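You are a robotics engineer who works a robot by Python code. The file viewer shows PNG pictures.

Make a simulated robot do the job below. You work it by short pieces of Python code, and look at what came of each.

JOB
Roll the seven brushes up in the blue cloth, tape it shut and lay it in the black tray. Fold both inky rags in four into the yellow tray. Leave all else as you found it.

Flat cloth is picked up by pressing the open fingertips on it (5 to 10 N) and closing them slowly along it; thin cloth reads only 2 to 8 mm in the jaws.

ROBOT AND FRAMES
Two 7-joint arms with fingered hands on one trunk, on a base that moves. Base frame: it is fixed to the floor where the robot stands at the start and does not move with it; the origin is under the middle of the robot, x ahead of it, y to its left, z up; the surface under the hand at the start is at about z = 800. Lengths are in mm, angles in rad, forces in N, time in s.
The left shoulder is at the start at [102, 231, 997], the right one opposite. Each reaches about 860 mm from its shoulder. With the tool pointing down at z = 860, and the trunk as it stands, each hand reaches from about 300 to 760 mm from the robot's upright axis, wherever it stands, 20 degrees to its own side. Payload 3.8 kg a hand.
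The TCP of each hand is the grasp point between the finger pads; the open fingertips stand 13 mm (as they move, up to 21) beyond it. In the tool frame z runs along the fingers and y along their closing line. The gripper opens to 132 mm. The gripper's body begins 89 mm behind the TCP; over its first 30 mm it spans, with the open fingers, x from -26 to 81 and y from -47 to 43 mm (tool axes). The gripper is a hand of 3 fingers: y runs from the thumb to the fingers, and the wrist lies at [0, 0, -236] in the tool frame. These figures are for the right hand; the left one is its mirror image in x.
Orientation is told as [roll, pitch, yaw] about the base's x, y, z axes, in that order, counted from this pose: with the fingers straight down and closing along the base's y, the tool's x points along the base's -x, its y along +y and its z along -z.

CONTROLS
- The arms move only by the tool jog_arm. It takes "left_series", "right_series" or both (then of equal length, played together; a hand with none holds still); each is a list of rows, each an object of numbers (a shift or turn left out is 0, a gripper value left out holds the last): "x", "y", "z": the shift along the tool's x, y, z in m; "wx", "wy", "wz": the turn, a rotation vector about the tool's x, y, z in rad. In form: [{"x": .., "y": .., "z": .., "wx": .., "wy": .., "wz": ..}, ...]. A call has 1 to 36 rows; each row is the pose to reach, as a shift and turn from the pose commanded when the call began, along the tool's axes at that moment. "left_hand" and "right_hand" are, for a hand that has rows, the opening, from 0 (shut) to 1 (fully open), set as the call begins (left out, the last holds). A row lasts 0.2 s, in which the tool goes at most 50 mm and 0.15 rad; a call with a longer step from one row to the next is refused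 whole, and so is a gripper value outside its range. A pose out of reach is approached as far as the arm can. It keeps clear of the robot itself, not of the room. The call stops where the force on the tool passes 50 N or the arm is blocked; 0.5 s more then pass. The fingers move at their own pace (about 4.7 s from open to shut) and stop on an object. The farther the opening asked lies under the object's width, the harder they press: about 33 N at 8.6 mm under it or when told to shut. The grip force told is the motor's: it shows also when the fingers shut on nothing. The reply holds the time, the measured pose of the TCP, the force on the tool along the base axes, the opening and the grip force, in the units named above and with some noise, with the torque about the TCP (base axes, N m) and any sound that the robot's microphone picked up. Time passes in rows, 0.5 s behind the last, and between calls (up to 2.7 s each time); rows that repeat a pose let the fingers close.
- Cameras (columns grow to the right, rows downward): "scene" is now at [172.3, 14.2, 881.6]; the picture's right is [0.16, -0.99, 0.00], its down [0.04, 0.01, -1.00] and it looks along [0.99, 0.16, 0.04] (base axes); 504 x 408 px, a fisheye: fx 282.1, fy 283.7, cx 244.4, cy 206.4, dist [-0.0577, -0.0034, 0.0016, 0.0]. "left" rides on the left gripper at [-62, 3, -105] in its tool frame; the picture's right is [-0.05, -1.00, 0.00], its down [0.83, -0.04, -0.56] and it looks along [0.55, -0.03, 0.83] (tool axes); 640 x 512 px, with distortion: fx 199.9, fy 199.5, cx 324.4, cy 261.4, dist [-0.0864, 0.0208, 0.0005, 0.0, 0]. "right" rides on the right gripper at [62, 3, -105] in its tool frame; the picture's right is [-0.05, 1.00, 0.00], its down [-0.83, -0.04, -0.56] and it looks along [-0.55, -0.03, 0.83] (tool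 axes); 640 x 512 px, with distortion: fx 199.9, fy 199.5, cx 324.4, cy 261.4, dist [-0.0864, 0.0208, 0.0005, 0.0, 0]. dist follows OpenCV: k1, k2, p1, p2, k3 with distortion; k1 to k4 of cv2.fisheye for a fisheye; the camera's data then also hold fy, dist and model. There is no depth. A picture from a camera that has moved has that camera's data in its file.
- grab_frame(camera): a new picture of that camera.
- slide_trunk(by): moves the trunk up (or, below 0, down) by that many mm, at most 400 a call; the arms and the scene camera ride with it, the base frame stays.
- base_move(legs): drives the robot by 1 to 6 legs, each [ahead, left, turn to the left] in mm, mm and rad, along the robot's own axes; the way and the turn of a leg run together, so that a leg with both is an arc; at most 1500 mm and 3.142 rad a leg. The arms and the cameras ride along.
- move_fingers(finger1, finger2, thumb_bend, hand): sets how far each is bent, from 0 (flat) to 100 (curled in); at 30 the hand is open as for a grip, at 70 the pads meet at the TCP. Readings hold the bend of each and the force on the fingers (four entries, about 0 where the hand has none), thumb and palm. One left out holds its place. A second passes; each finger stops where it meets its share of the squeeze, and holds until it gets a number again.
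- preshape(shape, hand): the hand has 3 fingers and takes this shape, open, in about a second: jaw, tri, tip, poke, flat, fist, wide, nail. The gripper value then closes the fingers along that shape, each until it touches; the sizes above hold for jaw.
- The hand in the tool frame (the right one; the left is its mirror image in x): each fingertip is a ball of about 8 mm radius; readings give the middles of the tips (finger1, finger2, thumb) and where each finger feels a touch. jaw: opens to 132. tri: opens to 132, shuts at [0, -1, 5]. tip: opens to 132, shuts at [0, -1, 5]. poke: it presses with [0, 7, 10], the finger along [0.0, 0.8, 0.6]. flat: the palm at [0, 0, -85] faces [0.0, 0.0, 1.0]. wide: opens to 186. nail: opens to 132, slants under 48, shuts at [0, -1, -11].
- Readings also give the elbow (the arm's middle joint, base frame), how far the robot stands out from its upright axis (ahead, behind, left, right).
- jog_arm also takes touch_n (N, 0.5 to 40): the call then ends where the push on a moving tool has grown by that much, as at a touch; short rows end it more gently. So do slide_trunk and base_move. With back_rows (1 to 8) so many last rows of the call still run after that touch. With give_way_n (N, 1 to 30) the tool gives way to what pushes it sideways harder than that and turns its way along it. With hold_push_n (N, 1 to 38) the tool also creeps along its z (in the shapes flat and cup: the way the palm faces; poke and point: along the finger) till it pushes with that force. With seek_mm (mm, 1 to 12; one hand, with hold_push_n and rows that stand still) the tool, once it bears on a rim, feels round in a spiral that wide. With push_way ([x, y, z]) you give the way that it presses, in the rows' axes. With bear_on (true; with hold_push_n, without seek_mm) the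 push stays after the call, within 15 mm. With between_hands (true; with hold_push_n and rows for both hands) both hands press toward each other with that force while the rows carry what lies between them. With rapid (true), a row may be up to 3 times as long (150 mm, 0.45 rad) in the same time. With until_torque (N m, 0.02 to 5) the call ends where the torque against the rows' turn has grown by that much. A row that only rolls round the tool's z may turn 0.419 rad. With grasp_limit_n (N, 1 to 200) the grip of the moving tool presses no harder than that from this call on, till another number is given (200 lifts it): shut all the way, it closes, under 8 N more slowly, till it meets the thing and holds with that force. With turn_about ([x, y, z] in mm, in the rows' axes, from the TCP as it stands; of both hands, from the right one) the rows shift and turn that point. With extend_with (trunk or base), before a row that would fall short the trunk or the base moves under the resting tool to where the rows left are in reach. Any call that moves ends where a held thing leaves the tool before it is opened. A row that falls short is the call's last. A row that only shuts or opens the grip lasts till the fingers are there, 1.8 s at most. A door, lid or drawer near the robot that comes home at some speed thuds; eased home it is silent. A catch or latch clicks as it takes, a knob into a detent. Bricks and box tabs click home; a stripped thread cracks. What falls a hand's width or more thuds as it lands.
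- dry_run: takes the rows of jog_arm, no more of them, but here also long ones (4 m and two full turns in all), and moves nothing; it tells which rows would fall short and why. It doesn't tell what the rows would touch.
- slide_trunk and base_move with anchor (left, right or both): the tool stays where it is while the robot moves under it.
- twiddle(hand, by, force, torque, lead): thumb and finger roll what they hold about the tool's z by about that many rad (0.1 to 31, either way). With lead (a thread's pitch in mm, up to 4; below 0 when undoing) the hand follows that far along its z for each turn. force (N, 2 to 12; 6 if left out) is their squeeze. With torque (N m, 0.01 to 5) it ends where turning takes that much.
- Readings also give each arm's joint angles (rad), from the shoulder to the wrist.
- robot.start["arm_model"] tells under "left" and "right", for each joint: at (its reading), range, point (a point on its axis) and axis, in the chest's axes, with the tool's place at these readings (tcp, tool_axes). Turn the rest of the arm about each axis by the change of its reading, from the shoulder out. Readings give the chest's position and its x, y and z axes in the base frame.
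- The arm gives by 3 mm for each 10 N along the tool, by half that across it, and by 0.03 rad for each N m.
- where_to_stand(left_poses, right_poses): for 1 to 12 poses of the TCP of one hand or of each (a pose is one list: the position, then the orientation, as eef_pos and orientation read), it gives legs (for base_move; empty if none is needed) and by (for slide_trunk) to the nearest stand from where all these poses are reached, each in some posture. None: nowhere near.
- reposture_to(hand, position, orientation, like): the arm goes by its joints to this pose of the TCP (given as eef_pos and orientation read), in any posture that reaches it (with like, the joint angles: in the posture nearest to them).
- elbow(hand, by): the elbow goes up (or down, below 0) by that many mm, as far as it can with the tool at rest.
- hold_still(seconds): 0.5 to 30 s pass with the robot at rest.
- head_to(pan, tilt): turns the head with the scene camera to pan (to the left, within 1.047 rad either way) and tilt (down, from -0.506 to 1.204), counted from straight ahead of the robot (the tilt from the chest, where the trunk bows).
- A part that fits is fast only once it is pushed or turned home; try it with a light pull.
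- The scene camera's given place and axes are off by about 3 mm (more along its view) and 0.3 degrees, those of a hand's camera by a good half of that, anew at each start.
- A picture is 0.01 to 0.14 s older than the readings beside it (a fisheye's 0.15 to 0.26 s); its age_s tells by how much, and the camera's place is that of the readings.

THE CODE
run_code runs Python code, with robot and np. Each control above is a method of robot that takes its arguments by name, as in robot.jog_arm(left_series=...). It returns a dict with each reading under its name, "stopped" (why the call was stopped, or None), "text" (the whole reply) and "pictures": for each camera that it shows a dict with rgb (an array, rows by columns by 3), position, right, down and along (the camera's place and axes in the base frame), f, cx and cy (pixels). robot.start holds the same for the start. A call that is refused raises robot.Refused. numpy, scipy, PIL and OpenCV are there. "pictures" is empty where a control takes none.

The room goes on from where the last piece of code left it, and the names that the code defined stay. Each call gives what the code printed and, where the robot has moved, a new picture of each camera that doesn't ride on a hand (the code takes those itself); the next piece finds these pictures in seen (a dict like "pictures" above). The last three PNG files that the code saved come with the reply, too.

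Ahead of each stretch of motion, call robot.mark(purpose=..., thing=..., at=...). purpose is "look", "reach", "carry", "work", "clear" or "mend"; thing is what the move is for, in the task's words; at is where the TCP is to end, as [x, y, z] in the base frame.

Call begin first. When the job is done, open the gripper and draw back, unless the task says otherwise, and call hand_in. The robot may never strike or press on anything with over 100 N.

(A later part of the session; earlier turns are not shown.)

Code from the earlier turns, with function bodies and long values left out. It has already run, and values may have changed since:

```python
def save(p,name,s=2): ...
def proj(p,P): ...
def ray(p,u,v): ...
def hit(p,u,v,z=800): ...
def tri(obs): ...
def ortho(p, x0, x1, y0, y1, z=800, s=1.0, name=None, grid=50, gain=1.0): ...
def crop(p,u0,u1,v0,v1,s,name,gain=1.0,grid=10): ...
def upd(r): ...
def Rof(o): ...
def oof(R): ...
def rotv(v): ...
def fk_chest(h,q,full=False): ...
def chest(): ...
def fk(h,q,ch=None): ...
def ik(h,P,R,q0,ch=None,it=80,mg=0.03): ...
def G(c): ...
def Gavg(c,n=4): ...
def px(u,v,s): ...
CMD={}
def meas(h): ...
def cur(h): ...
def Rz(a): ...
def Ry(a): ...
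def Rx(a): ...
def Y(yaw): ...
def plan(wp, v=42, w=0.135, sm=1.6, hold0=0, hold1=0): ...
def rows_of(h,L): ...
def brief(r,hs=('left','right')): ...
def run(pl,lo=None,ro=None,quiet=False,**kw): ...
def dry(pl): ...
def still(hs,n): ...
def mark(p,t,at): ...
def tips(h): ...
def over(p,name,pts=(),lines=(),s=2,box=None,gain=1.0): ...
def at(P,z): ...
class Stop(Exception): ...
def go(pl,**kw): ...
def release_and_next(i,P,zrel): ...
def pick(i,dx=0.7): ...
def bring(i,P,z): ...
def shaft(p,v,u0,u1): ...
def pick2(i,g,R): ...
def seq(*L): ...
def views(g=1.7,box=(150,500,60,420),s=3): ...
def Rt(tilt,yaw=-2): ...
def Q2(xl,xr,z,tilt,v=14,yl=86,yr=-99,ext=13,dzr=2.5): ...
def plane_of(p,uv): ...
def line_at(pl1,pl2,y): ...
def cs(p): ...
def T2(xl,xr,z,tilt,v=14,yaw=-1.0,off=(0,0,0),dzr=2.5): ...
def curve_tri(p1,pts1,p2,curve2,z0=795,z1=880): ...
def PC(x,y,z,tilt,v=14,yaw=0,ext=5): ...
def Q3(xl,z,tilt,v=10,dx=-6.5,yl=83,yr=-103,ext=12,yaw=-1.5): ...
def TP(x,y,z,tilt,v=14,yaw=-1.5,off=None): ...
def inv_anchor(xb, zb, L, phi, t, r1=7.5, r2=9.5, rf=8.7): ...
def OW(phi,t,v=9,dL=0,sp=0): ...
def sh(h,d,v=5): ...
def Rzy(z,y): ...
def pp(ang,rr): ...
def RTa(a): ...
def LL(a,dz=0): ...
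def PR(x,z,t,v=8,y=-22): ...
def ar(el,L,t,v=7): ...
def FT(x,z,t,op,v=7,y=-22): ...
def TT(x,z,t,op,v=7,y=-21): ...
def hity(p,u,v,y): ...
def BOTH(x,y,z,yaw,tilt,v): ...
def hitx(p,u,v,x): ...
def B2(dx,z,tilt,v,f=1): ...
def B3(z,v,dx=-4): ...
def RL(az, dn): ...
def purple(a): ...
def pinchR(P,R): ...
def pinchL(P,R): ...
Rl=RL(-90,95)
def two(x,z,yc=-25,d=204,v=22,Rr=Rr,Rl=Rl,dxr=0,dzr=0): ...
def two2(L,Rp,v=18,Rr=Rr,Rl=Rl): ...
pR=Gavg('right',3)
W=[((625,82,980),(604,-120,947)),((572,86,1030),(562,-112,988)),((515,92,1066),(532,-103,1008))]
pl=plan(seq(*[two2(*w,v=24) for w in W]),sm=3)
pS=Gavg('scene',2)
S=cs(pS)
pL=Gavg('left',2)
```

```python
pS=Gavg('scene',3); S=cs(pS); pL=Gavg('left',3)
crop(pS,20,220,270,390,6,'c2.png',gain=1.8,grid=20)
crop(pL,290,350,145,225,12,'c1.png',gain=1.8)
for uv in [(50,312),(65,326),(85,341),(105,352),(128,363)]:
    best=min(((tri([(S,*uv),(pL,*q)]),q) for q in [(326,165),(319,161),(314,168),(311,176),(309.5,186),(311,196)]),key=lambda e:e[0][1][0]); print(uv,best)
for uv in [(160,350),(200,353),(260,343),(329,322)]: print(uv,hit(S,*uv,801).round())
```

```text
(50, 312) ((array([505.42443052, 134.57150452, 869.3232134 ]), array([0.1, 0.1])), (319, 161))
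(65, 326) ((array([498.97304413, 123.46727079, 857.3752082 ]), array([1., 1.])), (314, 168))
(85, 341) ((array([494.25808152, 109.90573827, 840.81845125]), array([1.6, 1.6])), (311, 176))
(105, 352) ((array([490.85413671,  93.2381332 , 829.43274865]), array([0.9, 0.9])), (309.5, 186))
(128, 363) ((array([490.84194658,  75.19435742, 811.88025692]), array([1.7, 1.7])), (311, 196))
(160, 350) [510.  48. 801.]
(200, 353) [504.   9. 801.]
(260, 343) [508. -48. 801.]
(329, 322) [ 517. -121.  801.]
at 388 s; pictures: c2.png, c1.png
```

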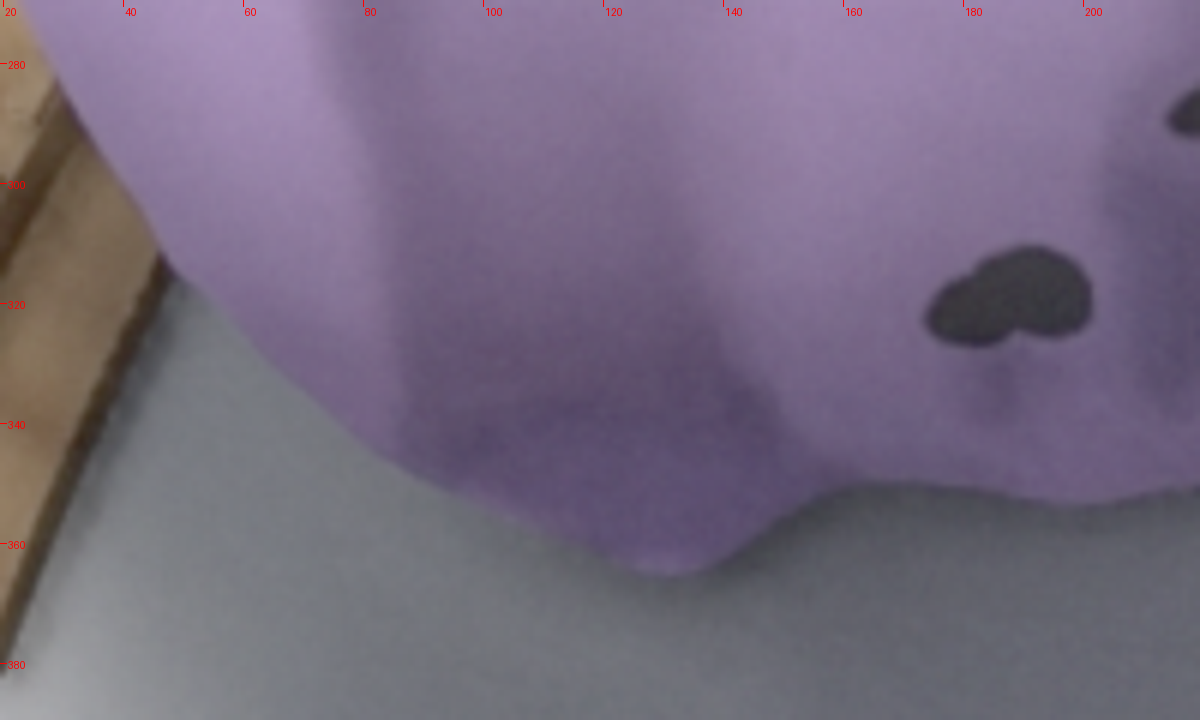

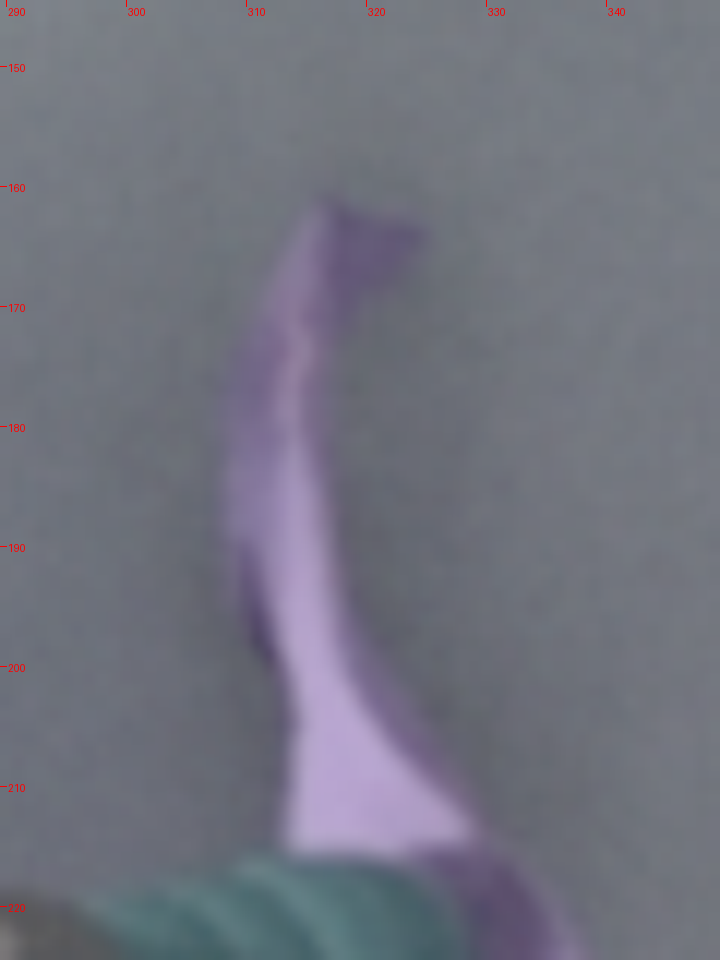

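```python
W=[((558,80,1062),(556,-115,996)),((604,62,1020),(596,-134,962))]
print([round(float(np.linalg.norm(np.subtract(*w)))) for w in W])
pl=plan(seq(*[two2(*w,v=26) for w in W]),sm=1.6)
mark('work','purple inky rag',pl['left'][-1][0])
r=go(pl)
pS=Gavg('scene',2); S=cs(pS); pL=Gavg('left',2)
crop(pS,20,460,100,400,3,'c2.png',gain=1.6,grid=20)
crop(pL,240,380,120,280,5,'c1.png',gain=1.6)
```

```text
[206, 205]
t 389.2 stopped: None
  left [604.1, 61.0, 1024.4] [ 0.2 -4.9 89.7] F [-0.8, -1.1, -0.5] w 0.0 grip 13.1 tips [[-12.4, 5.6, 6.1], [11.8, 2.8, 6.2], [0.1, -5.0, 3.8]] q [2.429, 0.696, -2.117, 1.796, -0.873, 1.061, 1.126]
  right [591.4, -137.6, 971.9] [ 0.1  0.  44.9] F [0.0, 1.2, 0.3] w 0.0 grip 14.1 tips [[12.1, -0.2, 3.6], [-11.9, 6.8, 6.0], [0.1, -4.2, 4.5]] q [1.909, 1.063, -1.653, 2.019, 1.787, -1.267, -1.073]
  >> left joints allow a turn about the tool's z of: [4.363, -2.269]
  >> right joints allow a turn about the tool's z of: [4.538, -1.92]
at 390 s; pictures: scene, c2.png, c1.png
```

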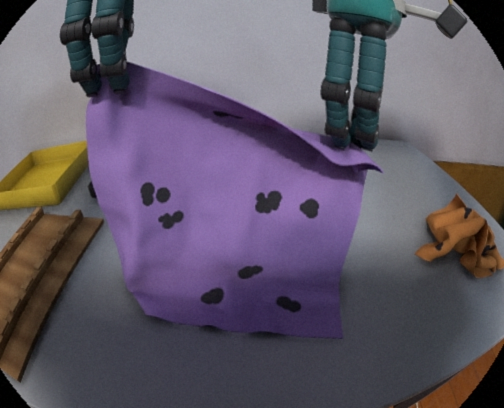

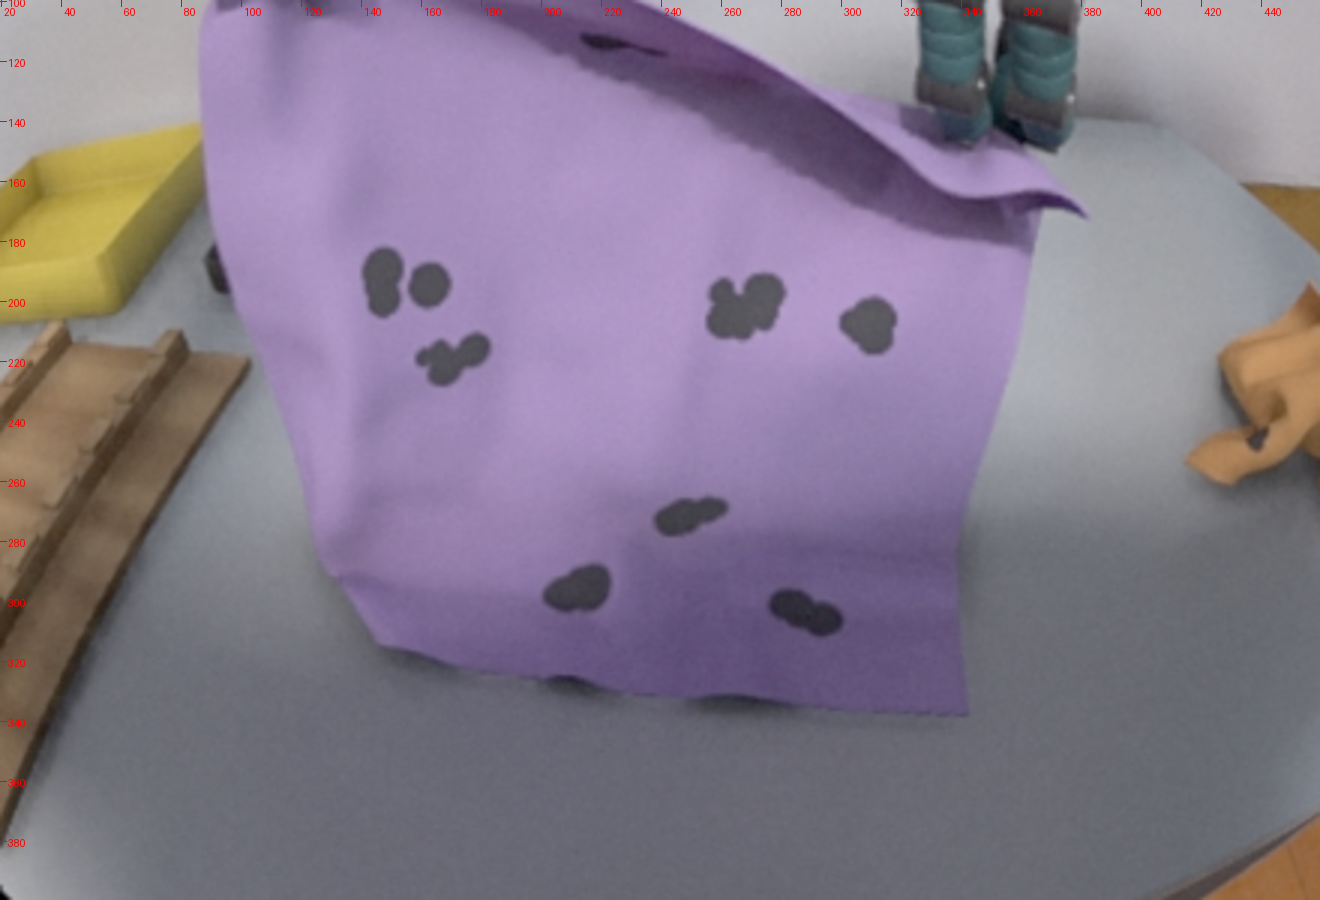

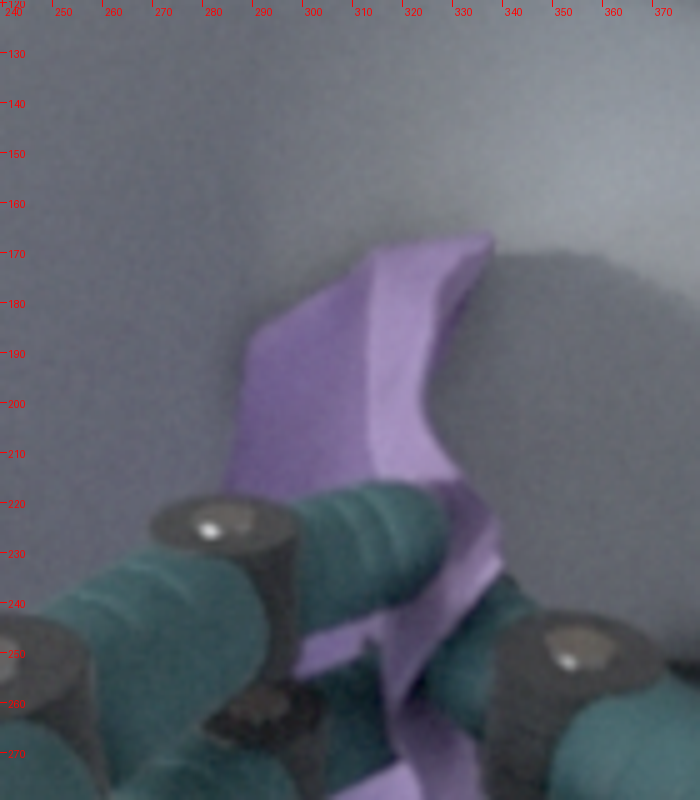

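```python
pS=Gavg('scene',4); S=cs(pS); pL=Gavg('left',4)
ortho(pL,480,700,0,160,z=800,s=5,name='o2.png',gain=1.7,grid=20)
ortho(S,460,700,-200,160,z=801,s=3,name='o1.png',gain=1.7)
crop(pS,90,200,220,340,8,'c2.png',gain=1.7)
```

```text
at 390 s; pictures: o2.png, o1.png, c2.png
```

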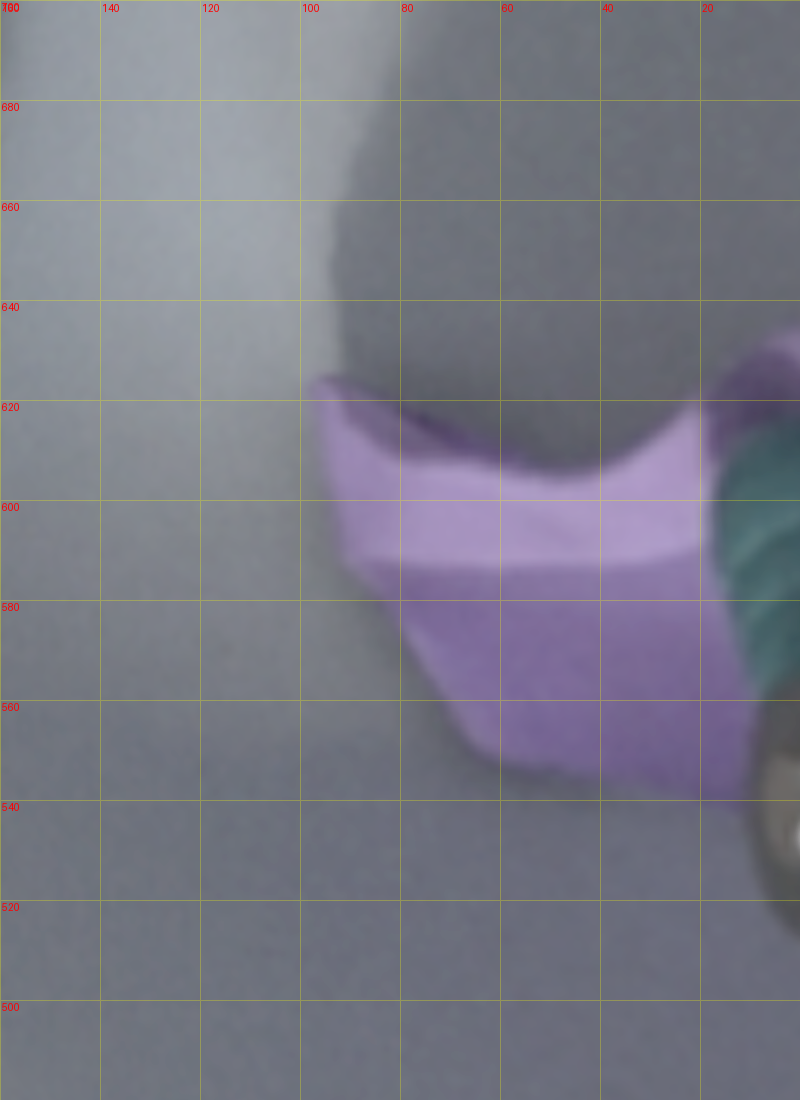

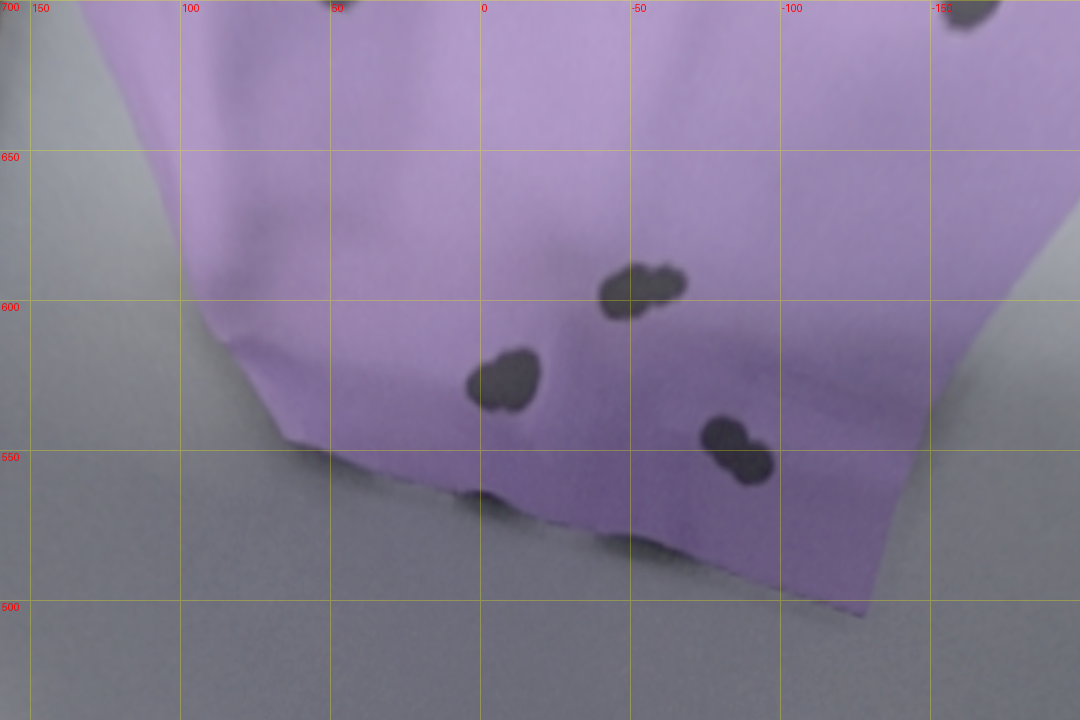

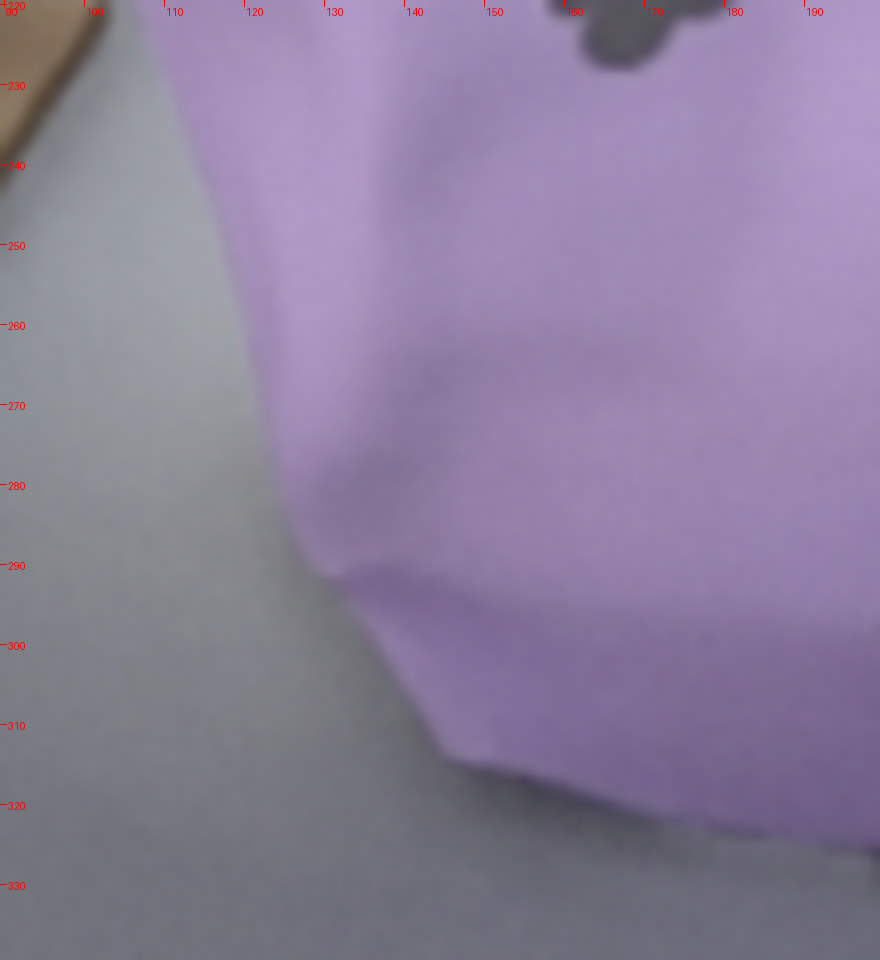

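```python
Rl2=Rz(42)@Rl
W=[((560,80,1052),(562,-117,990)),((508,94,1070),(528,-101,1010))]
print([round(float(np.linalg.norm(np.subtract(*w)))) for w in W])
pl=plan(seq(two2(*W[0],v=20,Rl=Rz(20)@Rl),two2(*W[1],v=20,Rl=Rl2)),sm=3)
r=dry(pl)
mark('mend','purple inky rag',pl['left'][-1][0])
r=go(pl)
pS=Gavg('scene',2); S=cs(pS); pL=Gavg('left',2)
crop(pS,0,440,100,400,3,'c2.png',gain=1.6,grid=20)
crop(pL,260,420,130,330,5,'c1.png',gain=1.6)
```

```text
[207, 205]
dry 9 rows: every row is in reach
left fingertips at the last pose, as now bent (base frame): [[497.0, 99.0, 1070.0], [515.0, 84.0, 1068.0], [512.0, 97.0, 1071.0]]
right fingertips at the last pose, as now bent (base frame): [[516.0, -114.0, 1017.0], [528.0, -91.0, 1014.0], [527.0, -107.0, 1016.0]]
t 391.8 stopped: None
  left [508.9, 92.7, 1074.3] [ -0.2  -5.1 132. ] F [0.1, -2.0, -1.4] w 0.0 grip 12.8 tips [[-12.4, 5.6, 6.1], [11.8, 2.8, 6.2], [0.1, -5.0, 3.8]] q [2.618, 0.911, -2.087, 2.117, -0.792, 1.103, 1.953]
  right [524.4, -104.4, 1020.1] [ 0.2  0.  45. ] F [-0.1, 1.8, 0.7] w 0.0 grip 14.3 tips [[12.1, -0.2, 3.6], [-12.2, 8.2, 5.1], [-0.3, -2.9, 4.5]] q [2.047, 1.058, -1.587, 2.208, 1.895, -1.299, -0.859]
  >> left joints allow a turn about the tool's z of: [5.411, -1.571]
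  >> right joints allow a turn about the tool's z of: [4.538, -2.094]
at 392 s; pictures: scene, c2.png, c1.png
```

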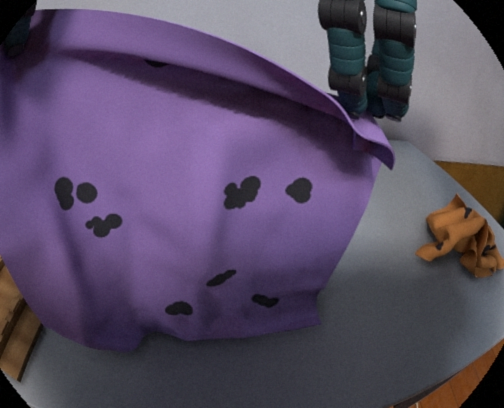

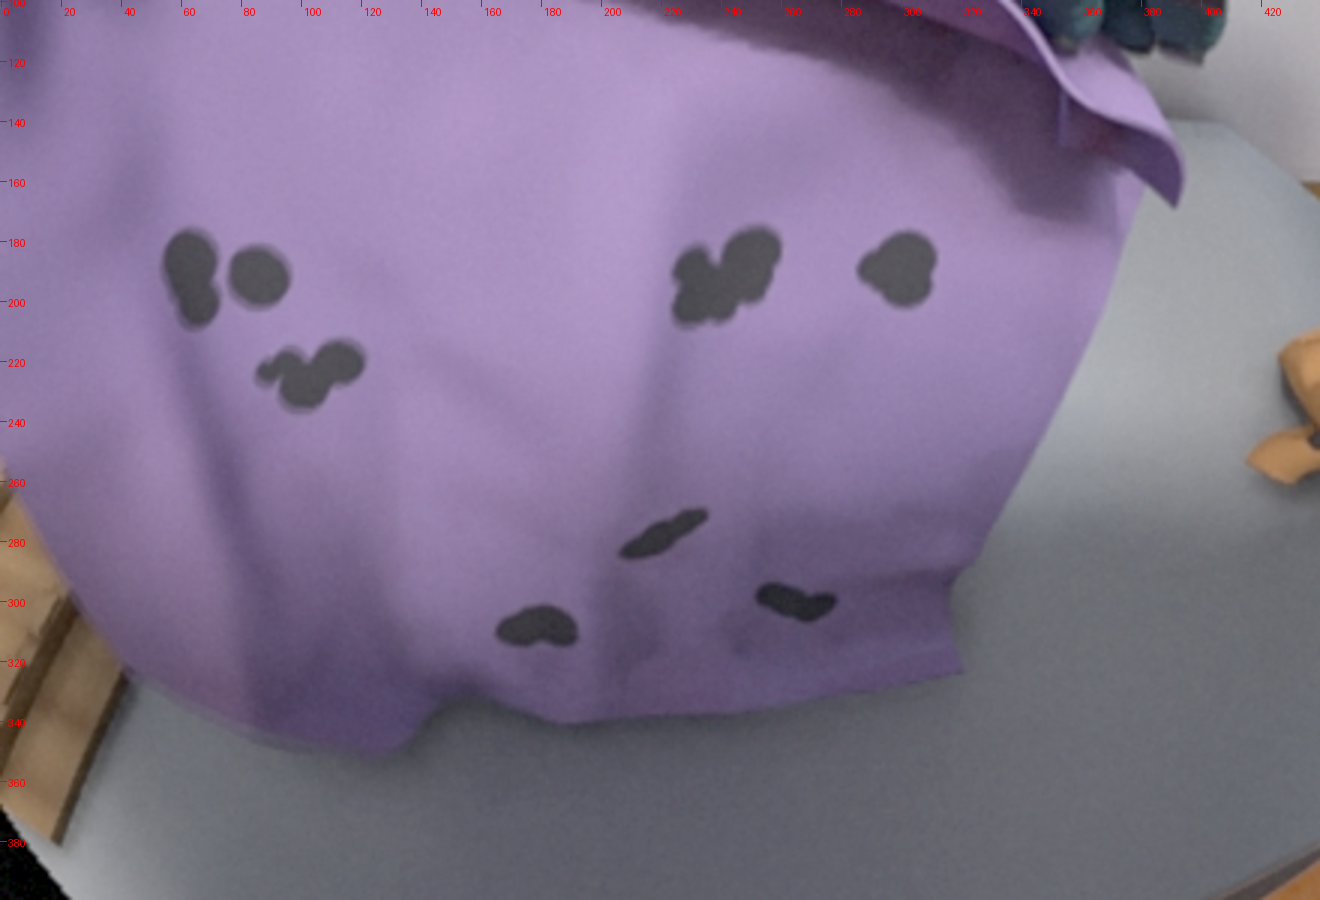

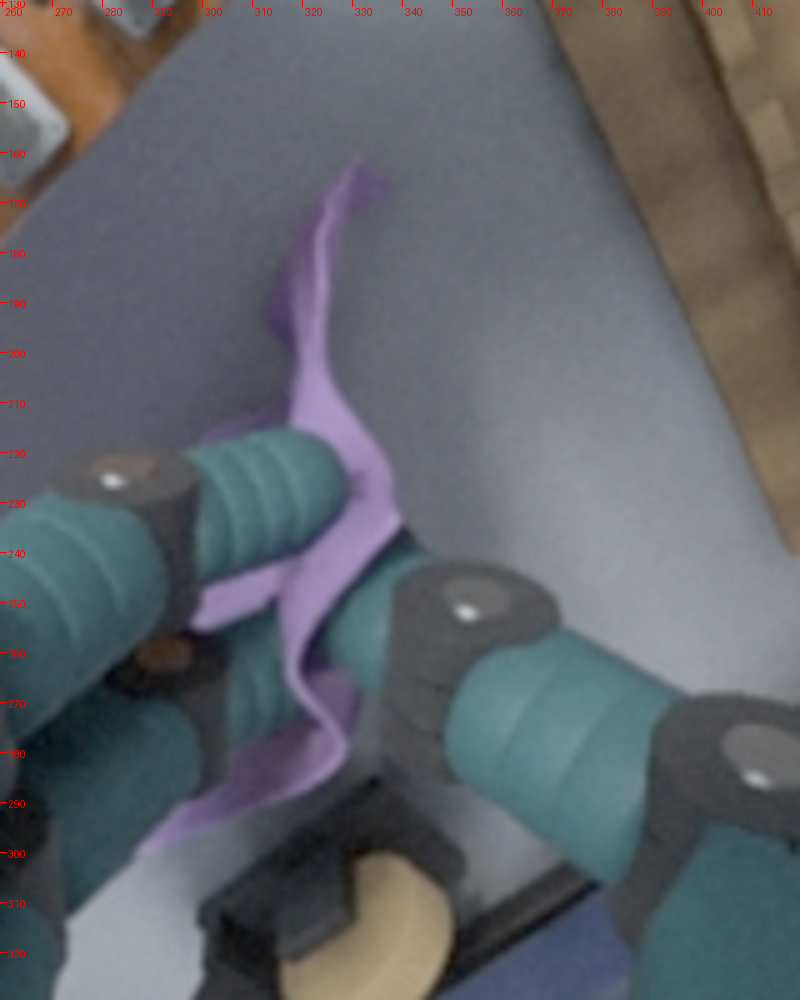

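```python
pS=Gavg('scene',3); S=cs(pS); pL=Gavg('left',3)
crop(pS,0,200,250,390,6,'c2.png',gain=1.8,grid=20)
crop(pL,295,355,145,225,12,'c1.png',gain=1.8)
Q=[(331,161),(326,167),(322,172),(318,178),(315,184),(313,190),(315,197)]
for uv in [(22,296),(42,322),(65,338),(85,346),(105,350),(130,350)]:
    best=min(((tri([(S,*uv),(pL,*q)]),q) for q in Q),key=lambda e:e[0][1][0]); print(uv,best)
for z in (815,825,835,845): print(z,hit(pL,338,167,z).round(), proj(S,hit(pL,338,167,z)).round())
for uv in [(155,332),(190,340),(260,335),(320,323)]: print(uv,hit(S,*uv,801).round())
```

```text
(22, 296) ((array([483.03301025, 123.54416682, 918.14039853]), array([0.8, 0.8])), (326, 167))
(42, 322) ((array([486.03196235, 131.86600954, 879.5703123 ]), array([1.4, 1.4])), (331, 161))
(65, 338) ((array([487.36177427, 121.13552635, 855.80373174]), array([0.8, 0.8])), (326, 167))
(85, 346) ((array([489.81195044, 110.22709726, 838.30625192]), array([1.9, 1.9])), (322, 172))
(105, 350) ((array([492.53916315,  90.09063595, 833.36326717]), array([1.2, 1.2])), (315, 184))
(130, 350) ((array([501.16456426,  75.63464356, 813.176065  ]), array([2.2, 2.2])), (313, 190))
815 [503. 135. 815.] [[ 75. 345.]]
825 [502. 135. 825.] [[ 71. 341.]]
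835 [501. 135. 835.] [[ 66. 337.]]
845 [500. 135. 845.] [[ 61. 332.]]
(155, 332) [531.  53. 801.]
(190, 340) [520.  18. 801.]
(260, 335) [517. -49. 801.]
(320, 323) [ 518. -111.  801.]
at 393 s; pictures: c2.png, c1.png
```

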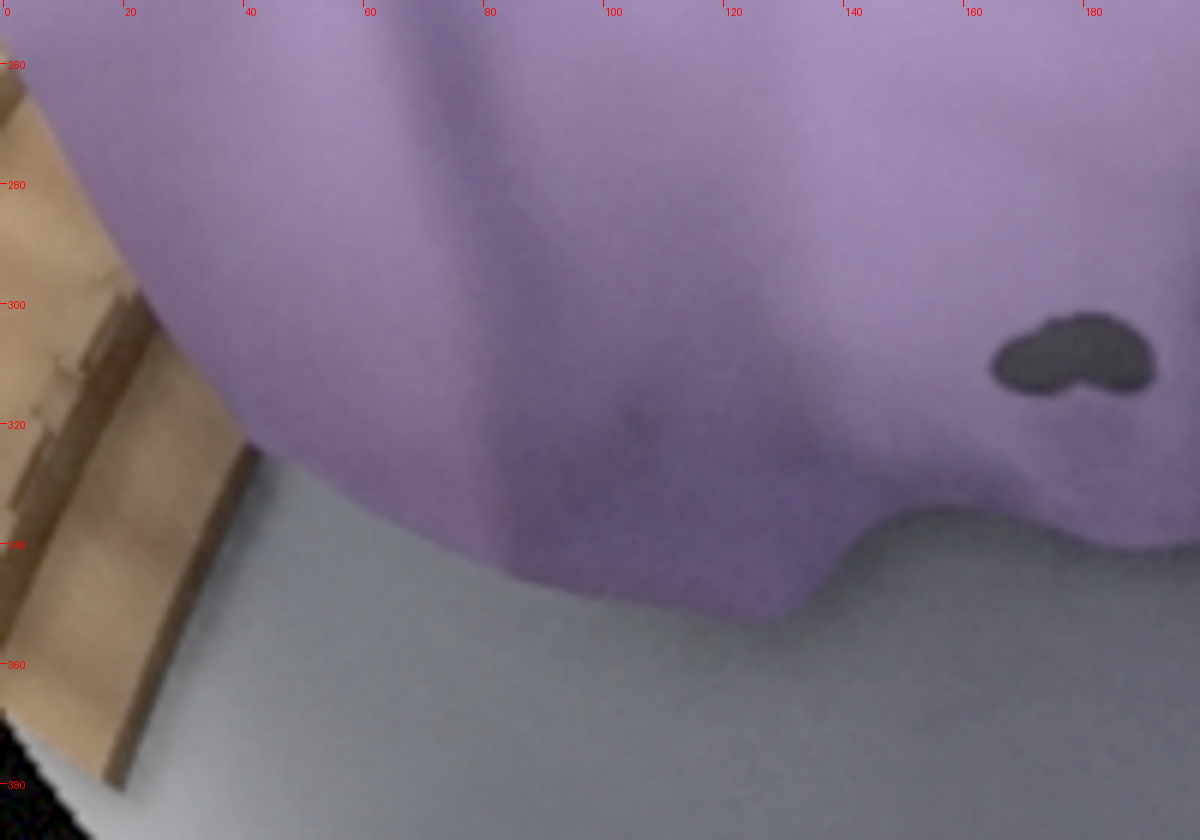

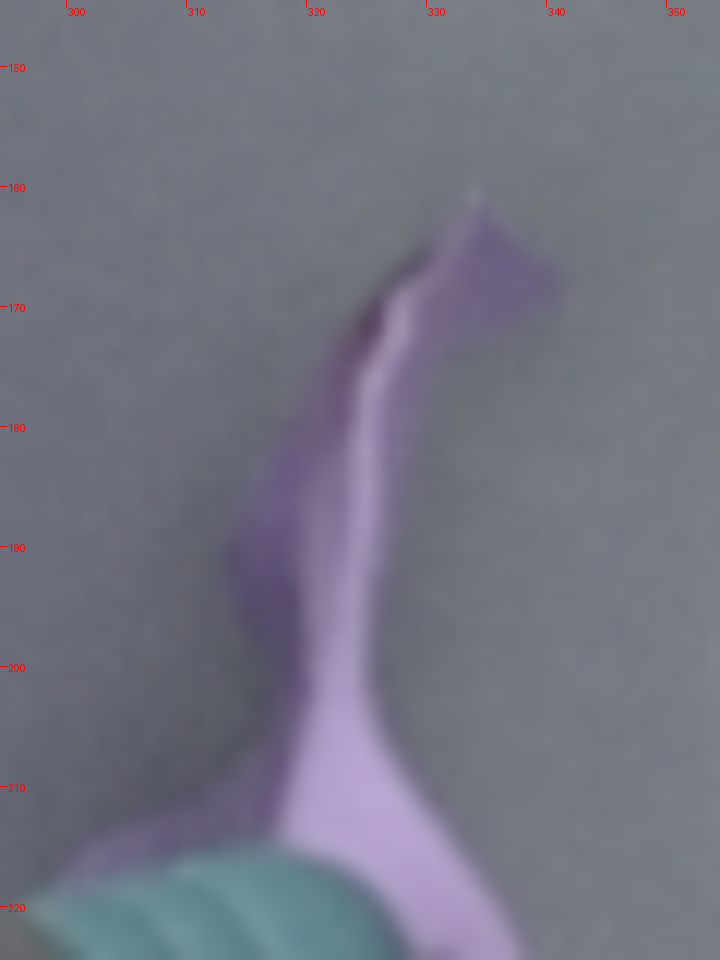

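```python
Rl3=Rz(15)@Rl
pl=plan(seq(two2((505,76,1068),(505,-122,1058),v=20,Rl=Rl3)),sm=3)
mark('mend','purple inky rag',(390,76,1072))
r=go(pl,quiet=True)
r=upd(robot.base_move(legs=[[-115,0,0]])); CMD.clear(); brief(r)
pS=G('scene'); S=cs(pS); pL=G('left'); pR=G('right')
ortho(pL,330,630,-200,300,z=800,s=2,name='o1.png',gain=1.5)
ortho(pR,330,630,-400,100,z=803,s=2,name='o2.png',gain=1.5)
```

```text
t 396.3 stopped: None
  left [392.1, 75.3, 1071.9] [  0.1  -5.2 105. ] F [-0.6, -0.6, -0.5] w 0.0 grip 12.7 tips [[-12.4, 5.6, 6.1], [11.8, 2.8, 6.2], [0.1, -5.0, 3.8]] q [2.543, 0.88, -1.969, 2.114, -0.869, 1.141, 1.607]
  right [388.2, -125.5, 1067.8] [ 0.2  0.1 44.9] F [-0.1, 0.4, -0.2] w 0.0 grip 14.2 tips [[12.1, -0.2, 3.6], [-12.2, 8.2, 5.1], [-0.3, -2.9, 4.5]] q [2.129, 1.175, -1.531, 2.267, 2.025, -1.374, -0.892]
at 397 s; pictures: scene, o1.png, o2.png
```

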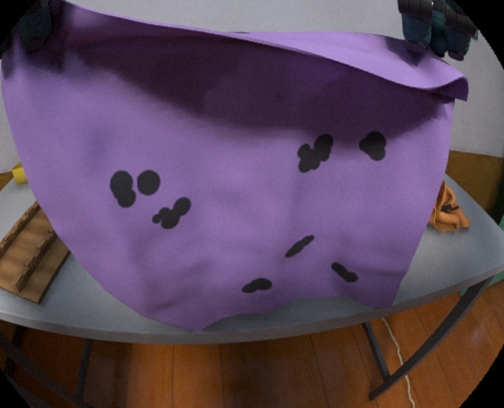

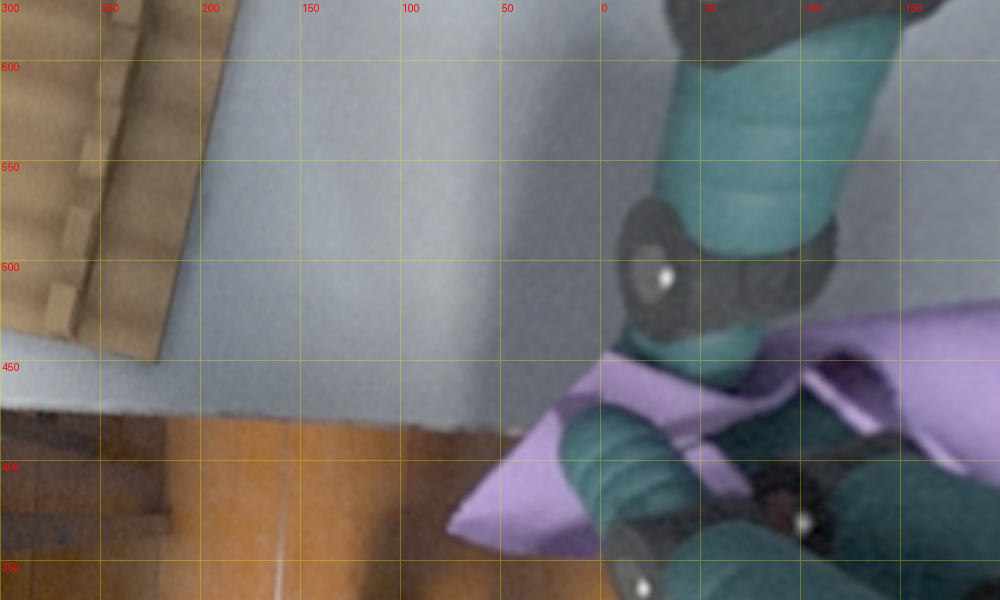

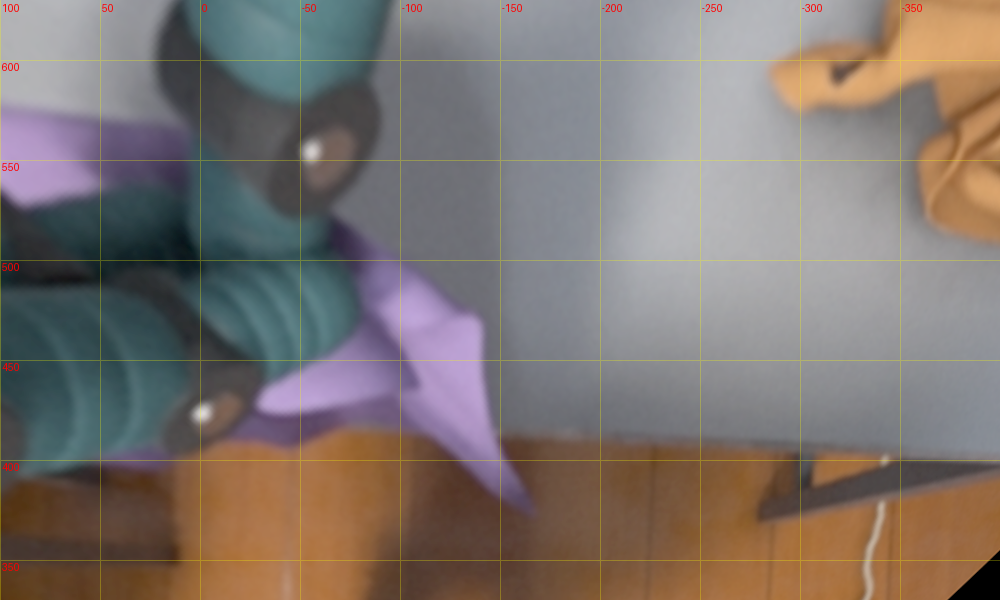

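```python
pS=Gavg('scene',2); S=cs(pS)
for uv in [(130,307),(160,320),(195,331),(230,316),(280,310),(310,297),(345,297),(370,306),(392,307)]: print(uv,hit(S,*uv,825).round(),hit(S,*uv,840).round())
crop(pS,60,440,200,380,3,'c2.png',gain=1.6,grid=20)
W=[((376,76,1045),(372,-122,1035)),((378,76,1002),(374,-122,992)),((450,76,985),(446,-122,975)),((560,76,945),(552,-122,935)),((622,76,920),(612,-122,908))]
pl=plan(seq(*[two2(*w,v=v,Rl=Rl3) for w,v in zip(W,(14,20,26,26,22))]),sm=2)
r=dry(pl)
```

```text
(130, 307) [433.  75. 825.] [422.  69. 840.]
(160, 320) [416.  43. 825.] [406.  39. 840.]
(195, 331) [402.  10. 825.] [393.   9. 840.]
(230, 316) [415. -23. 825.] [405. -22. 840.]
(280, 310) [414. -69. 825.] [404. -65. 840.]
(310, 297) [ 423. -102.  825.] [413. -96. 840.]
(345, 297) [ 414. -137.  825.] [ 404. -129.  840.]
(370, 306) [ 396. -159.  825.] [ 387. -149.  840.]
(392, 307) [ 386. -183.  825.] [ 379. -171.  840.]
dry 17 rows: every row is in reach
left fingertips at the last pose, as now bent (base frame): [[614.0, 87.0, 920.0], [623.0, 64.0, 918.0], [626.0, 77.0, 921.0]]
right fingertips at the last pose, as now bent (base frame): [[600.0, -135.0, 916.0], [611.0, -111.0, 913.0], [610.0, -128.0, 915.0]]
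at 400 s; pictures: scene, c2.png
```

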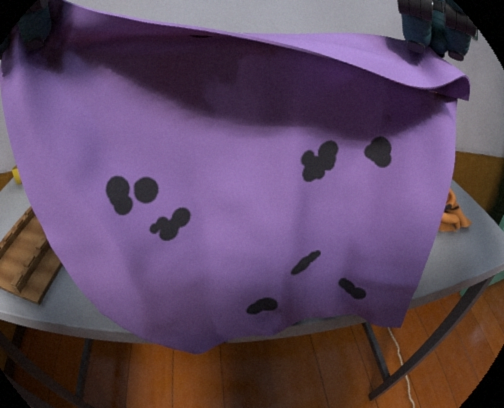

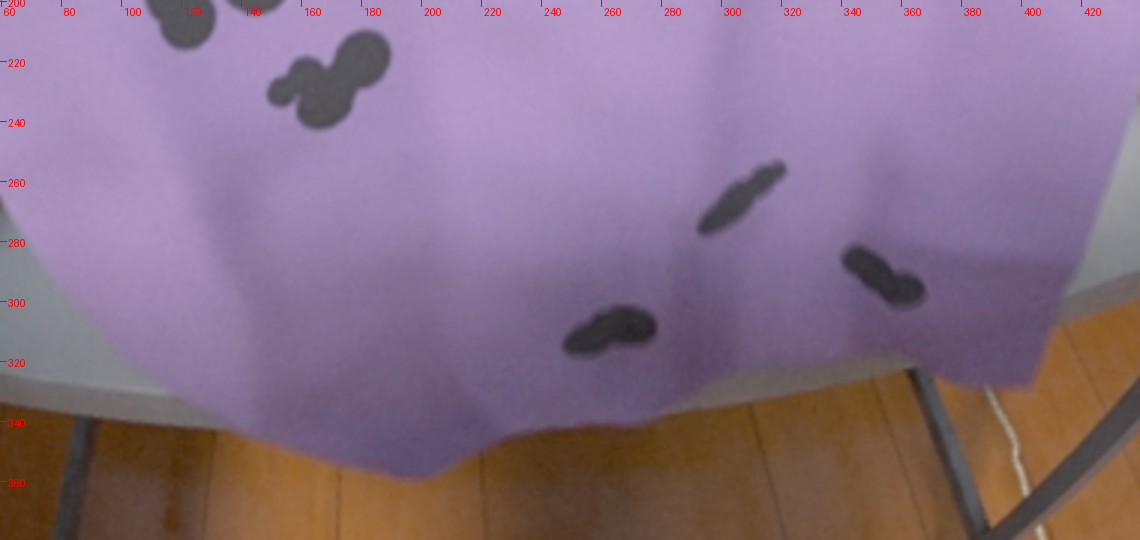

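```python
W=[((370,76,1048),(368,-122,1038)),((372,76,1000),(370,-122,990)),((450,76,985),(446,-122,975)),((560,76,945),(552,-122,935)),((622,76,920),(612,-122,908))]
pl=plan(seq(*[two2(*w,v=v,Rl=Rl3) for w,v in zip(W,(12,16,24,24,20))]),sm=2)
r=dry(pl)
mark('work','purple inky rag',pl['left'][-1][0])
r=go(pl)
pS=Gavg('scene',3); S=cs(pS); pR=Gavg('right',3); pL=Gavg('left',3)
ortho(S,400,700,-240,140,z=801,s=3,name='o1.png',gain=1.6)
ortho(pR,420,660,-240,0,z=804,s=3,name='o2.png',gain=1.7)
ortho(pL,420,660,-60,180,z=800,s=3,name='o3.png',gain=1.7)
```

```text
dry 20 rows: every row is in reach
left fingertips at the last pose, as now bent (base frame): [[614.0, 87.0, 920.0], [623.0, 64.0, 918.0], [626.0, 77.0, 921.0]]
right fingertips at the last pose, as now bent (base frame): [[600.0, -135.0, 916.0], [611.0, -111.0, 913.0], [610.0, -128.0, 915.0]]
t 405.3 stopped: None
  left [621.3, 75.3, 925.6] [  0.2  -4.8 105.1] F [-0.5, -0.3, -0.6] w 0.0 grip 13.4 tips [[-12.4, 5.6, 6.1], [11.8, 2.8, 6.2], [0.1, -5.0, 3.8]] q [2.016, 0.524, -2.033, 1.182, -0.984, 1.18, 1.101]
  right [607.5, -125.1, 918.6] [-0.2 -0.1 45. ] F [-0.3, 0.5, 0.0] w 0.0 grip 14.0 tips [[12.1, -0.2, 3.6], [-12.2, 8.2, 5.1], [-0.3, -2.9, 4.5]] q [1.782, 0.789, -1.662, 1.415, 1.794, -1.269, -1.417]
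  >> left joints allow a turn about the tool's z of: [4.189, -2.094]
  >> right joints allow a turn about the tool's z of: [4.887, -1.571]
at 406 s; pictures: scene, o1.png, o2.png, o3.png
```

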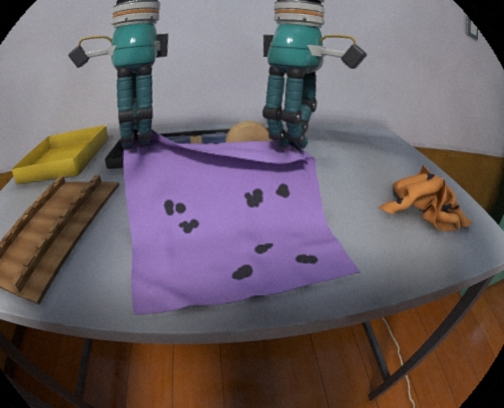

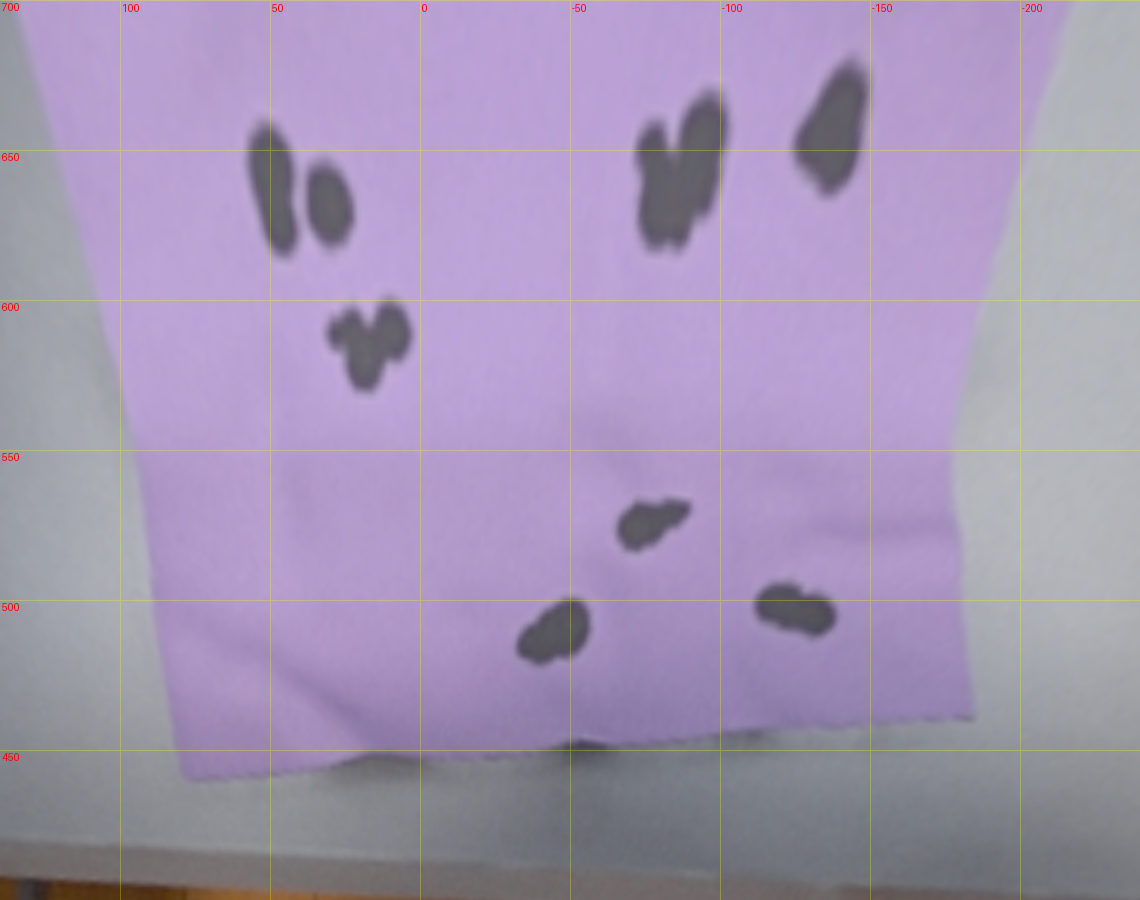

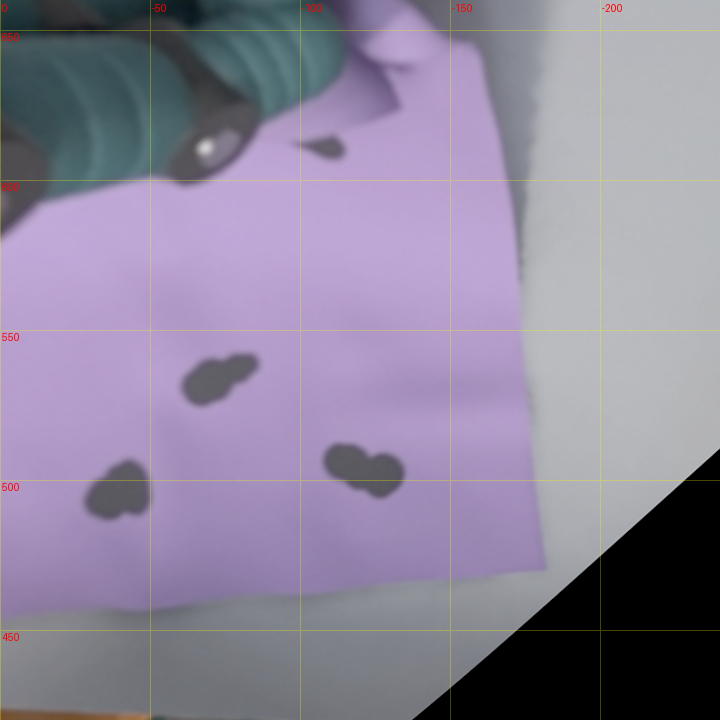

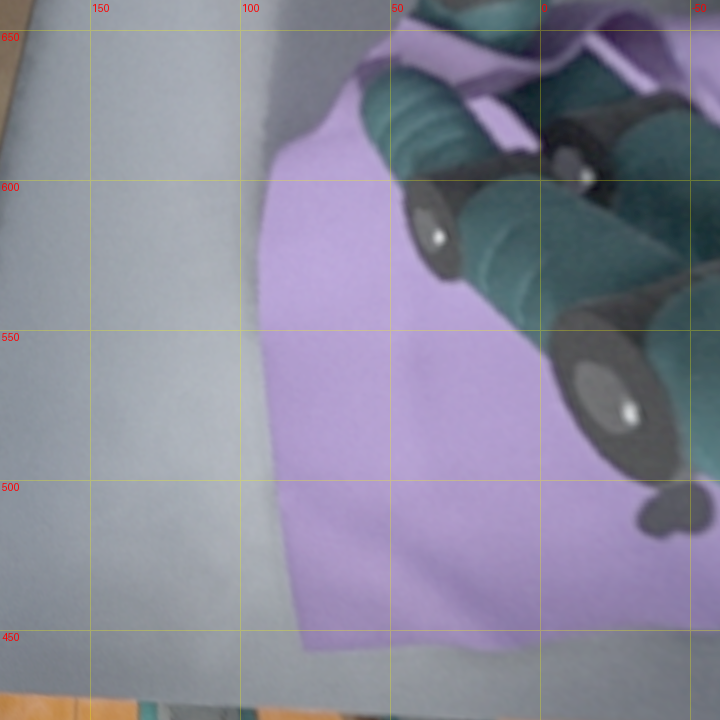

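```python
Cc=np.array([443,79.]); Dc=np.array([470,-182.])
def RLt(tilt,yaw,roll=0): return Rz(yaw)@Ry(tilt)@RL(-90,90+roll)
print(np.degrees(oof(RLt(-20,8,4))).round(1), RLt(-20,8,4)[:,2].round(2))
W=[((562,70,892),(577,-131,882),RLt(-7,12,5)),((503,65,852),(527,-137,850),RLt(-16,10,4)),((470,62,824),(503,-140,828),RLt(-22,8,3))]
pl=plan(seq(*[two2(a,b,v=v,Rl=R,Rr=Y(47)) for (a,b,R),v in zip(W,(22,22,14))]),sm=2)
r=dry(pl)
mark('work','purple inky rag',pl['left'][-1][0])
r=go(pl)
pS=Gavg('scene',3); S=cs(pS); pR=Gavg('right',3); pL=Gavg('left',3)
crop(pS,90,400,180,340,4,'c2.png',gain=1.5,grid=20)
ortho(pR,420,640,-240,-20,z=804,s=4,name='o2.png',gain=1.7,grid=20)
ortho(pL,400,620,-40,180,z=800,s=4,name='o3.png',gain=1.7,grid=20)
```

```text
[-20.   -3.8  99.4] [ 0.33  0.12 -0.94]
dry 12 rows: every row is in reach
left fingertips at the last pose, as now bent (base frame): [[463.0, 73.0, 822.0], [470.0, 50.0, 822.0], [474.0, 63.0, 827.0]]
right fingertips at the last pose, as now bent (base frame): [[492.0, -153.0, 835.0], [501.0, -129.0, 832.0], [501.0, -146.0, 834.0]]
t 408.4 stopped: None
  left [467.3, 61.4, 828.6] [-22.   -2.9  99.3] F [-0.9, -0.2, -0.4] w 0.0 grip 12.9 tips [[-12.4, 5.6, 6.1], [12.1, 3.1, 5.7], [0.1, -5.0, 3.8]] q [2.122, 0.396, -2.238, 2.066, -2.019, 0.864, 2.421]
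  right [499.0, -143.6, 838.4] [ 0.1  0.1 46.8] F [0.0, 0.2, 0.2] w 0.0 grip 13.8 tips [[12.1, -0.2, 3.6], [-12.2, 8.2, 5.1], [-0.3, -2.9, 4.5]] q [1.691, 0.92, -1.784, 1.869, 1.557, -1.072, -1.108]
  >> left joints allow a turn about the tool's z of: [5.76, -1.571]
  >> right joints allow a turn about the tool's z of: [4.014, -1.745]
at 408 s; pictures: scene, c2.png, o2.png, o3.png
```

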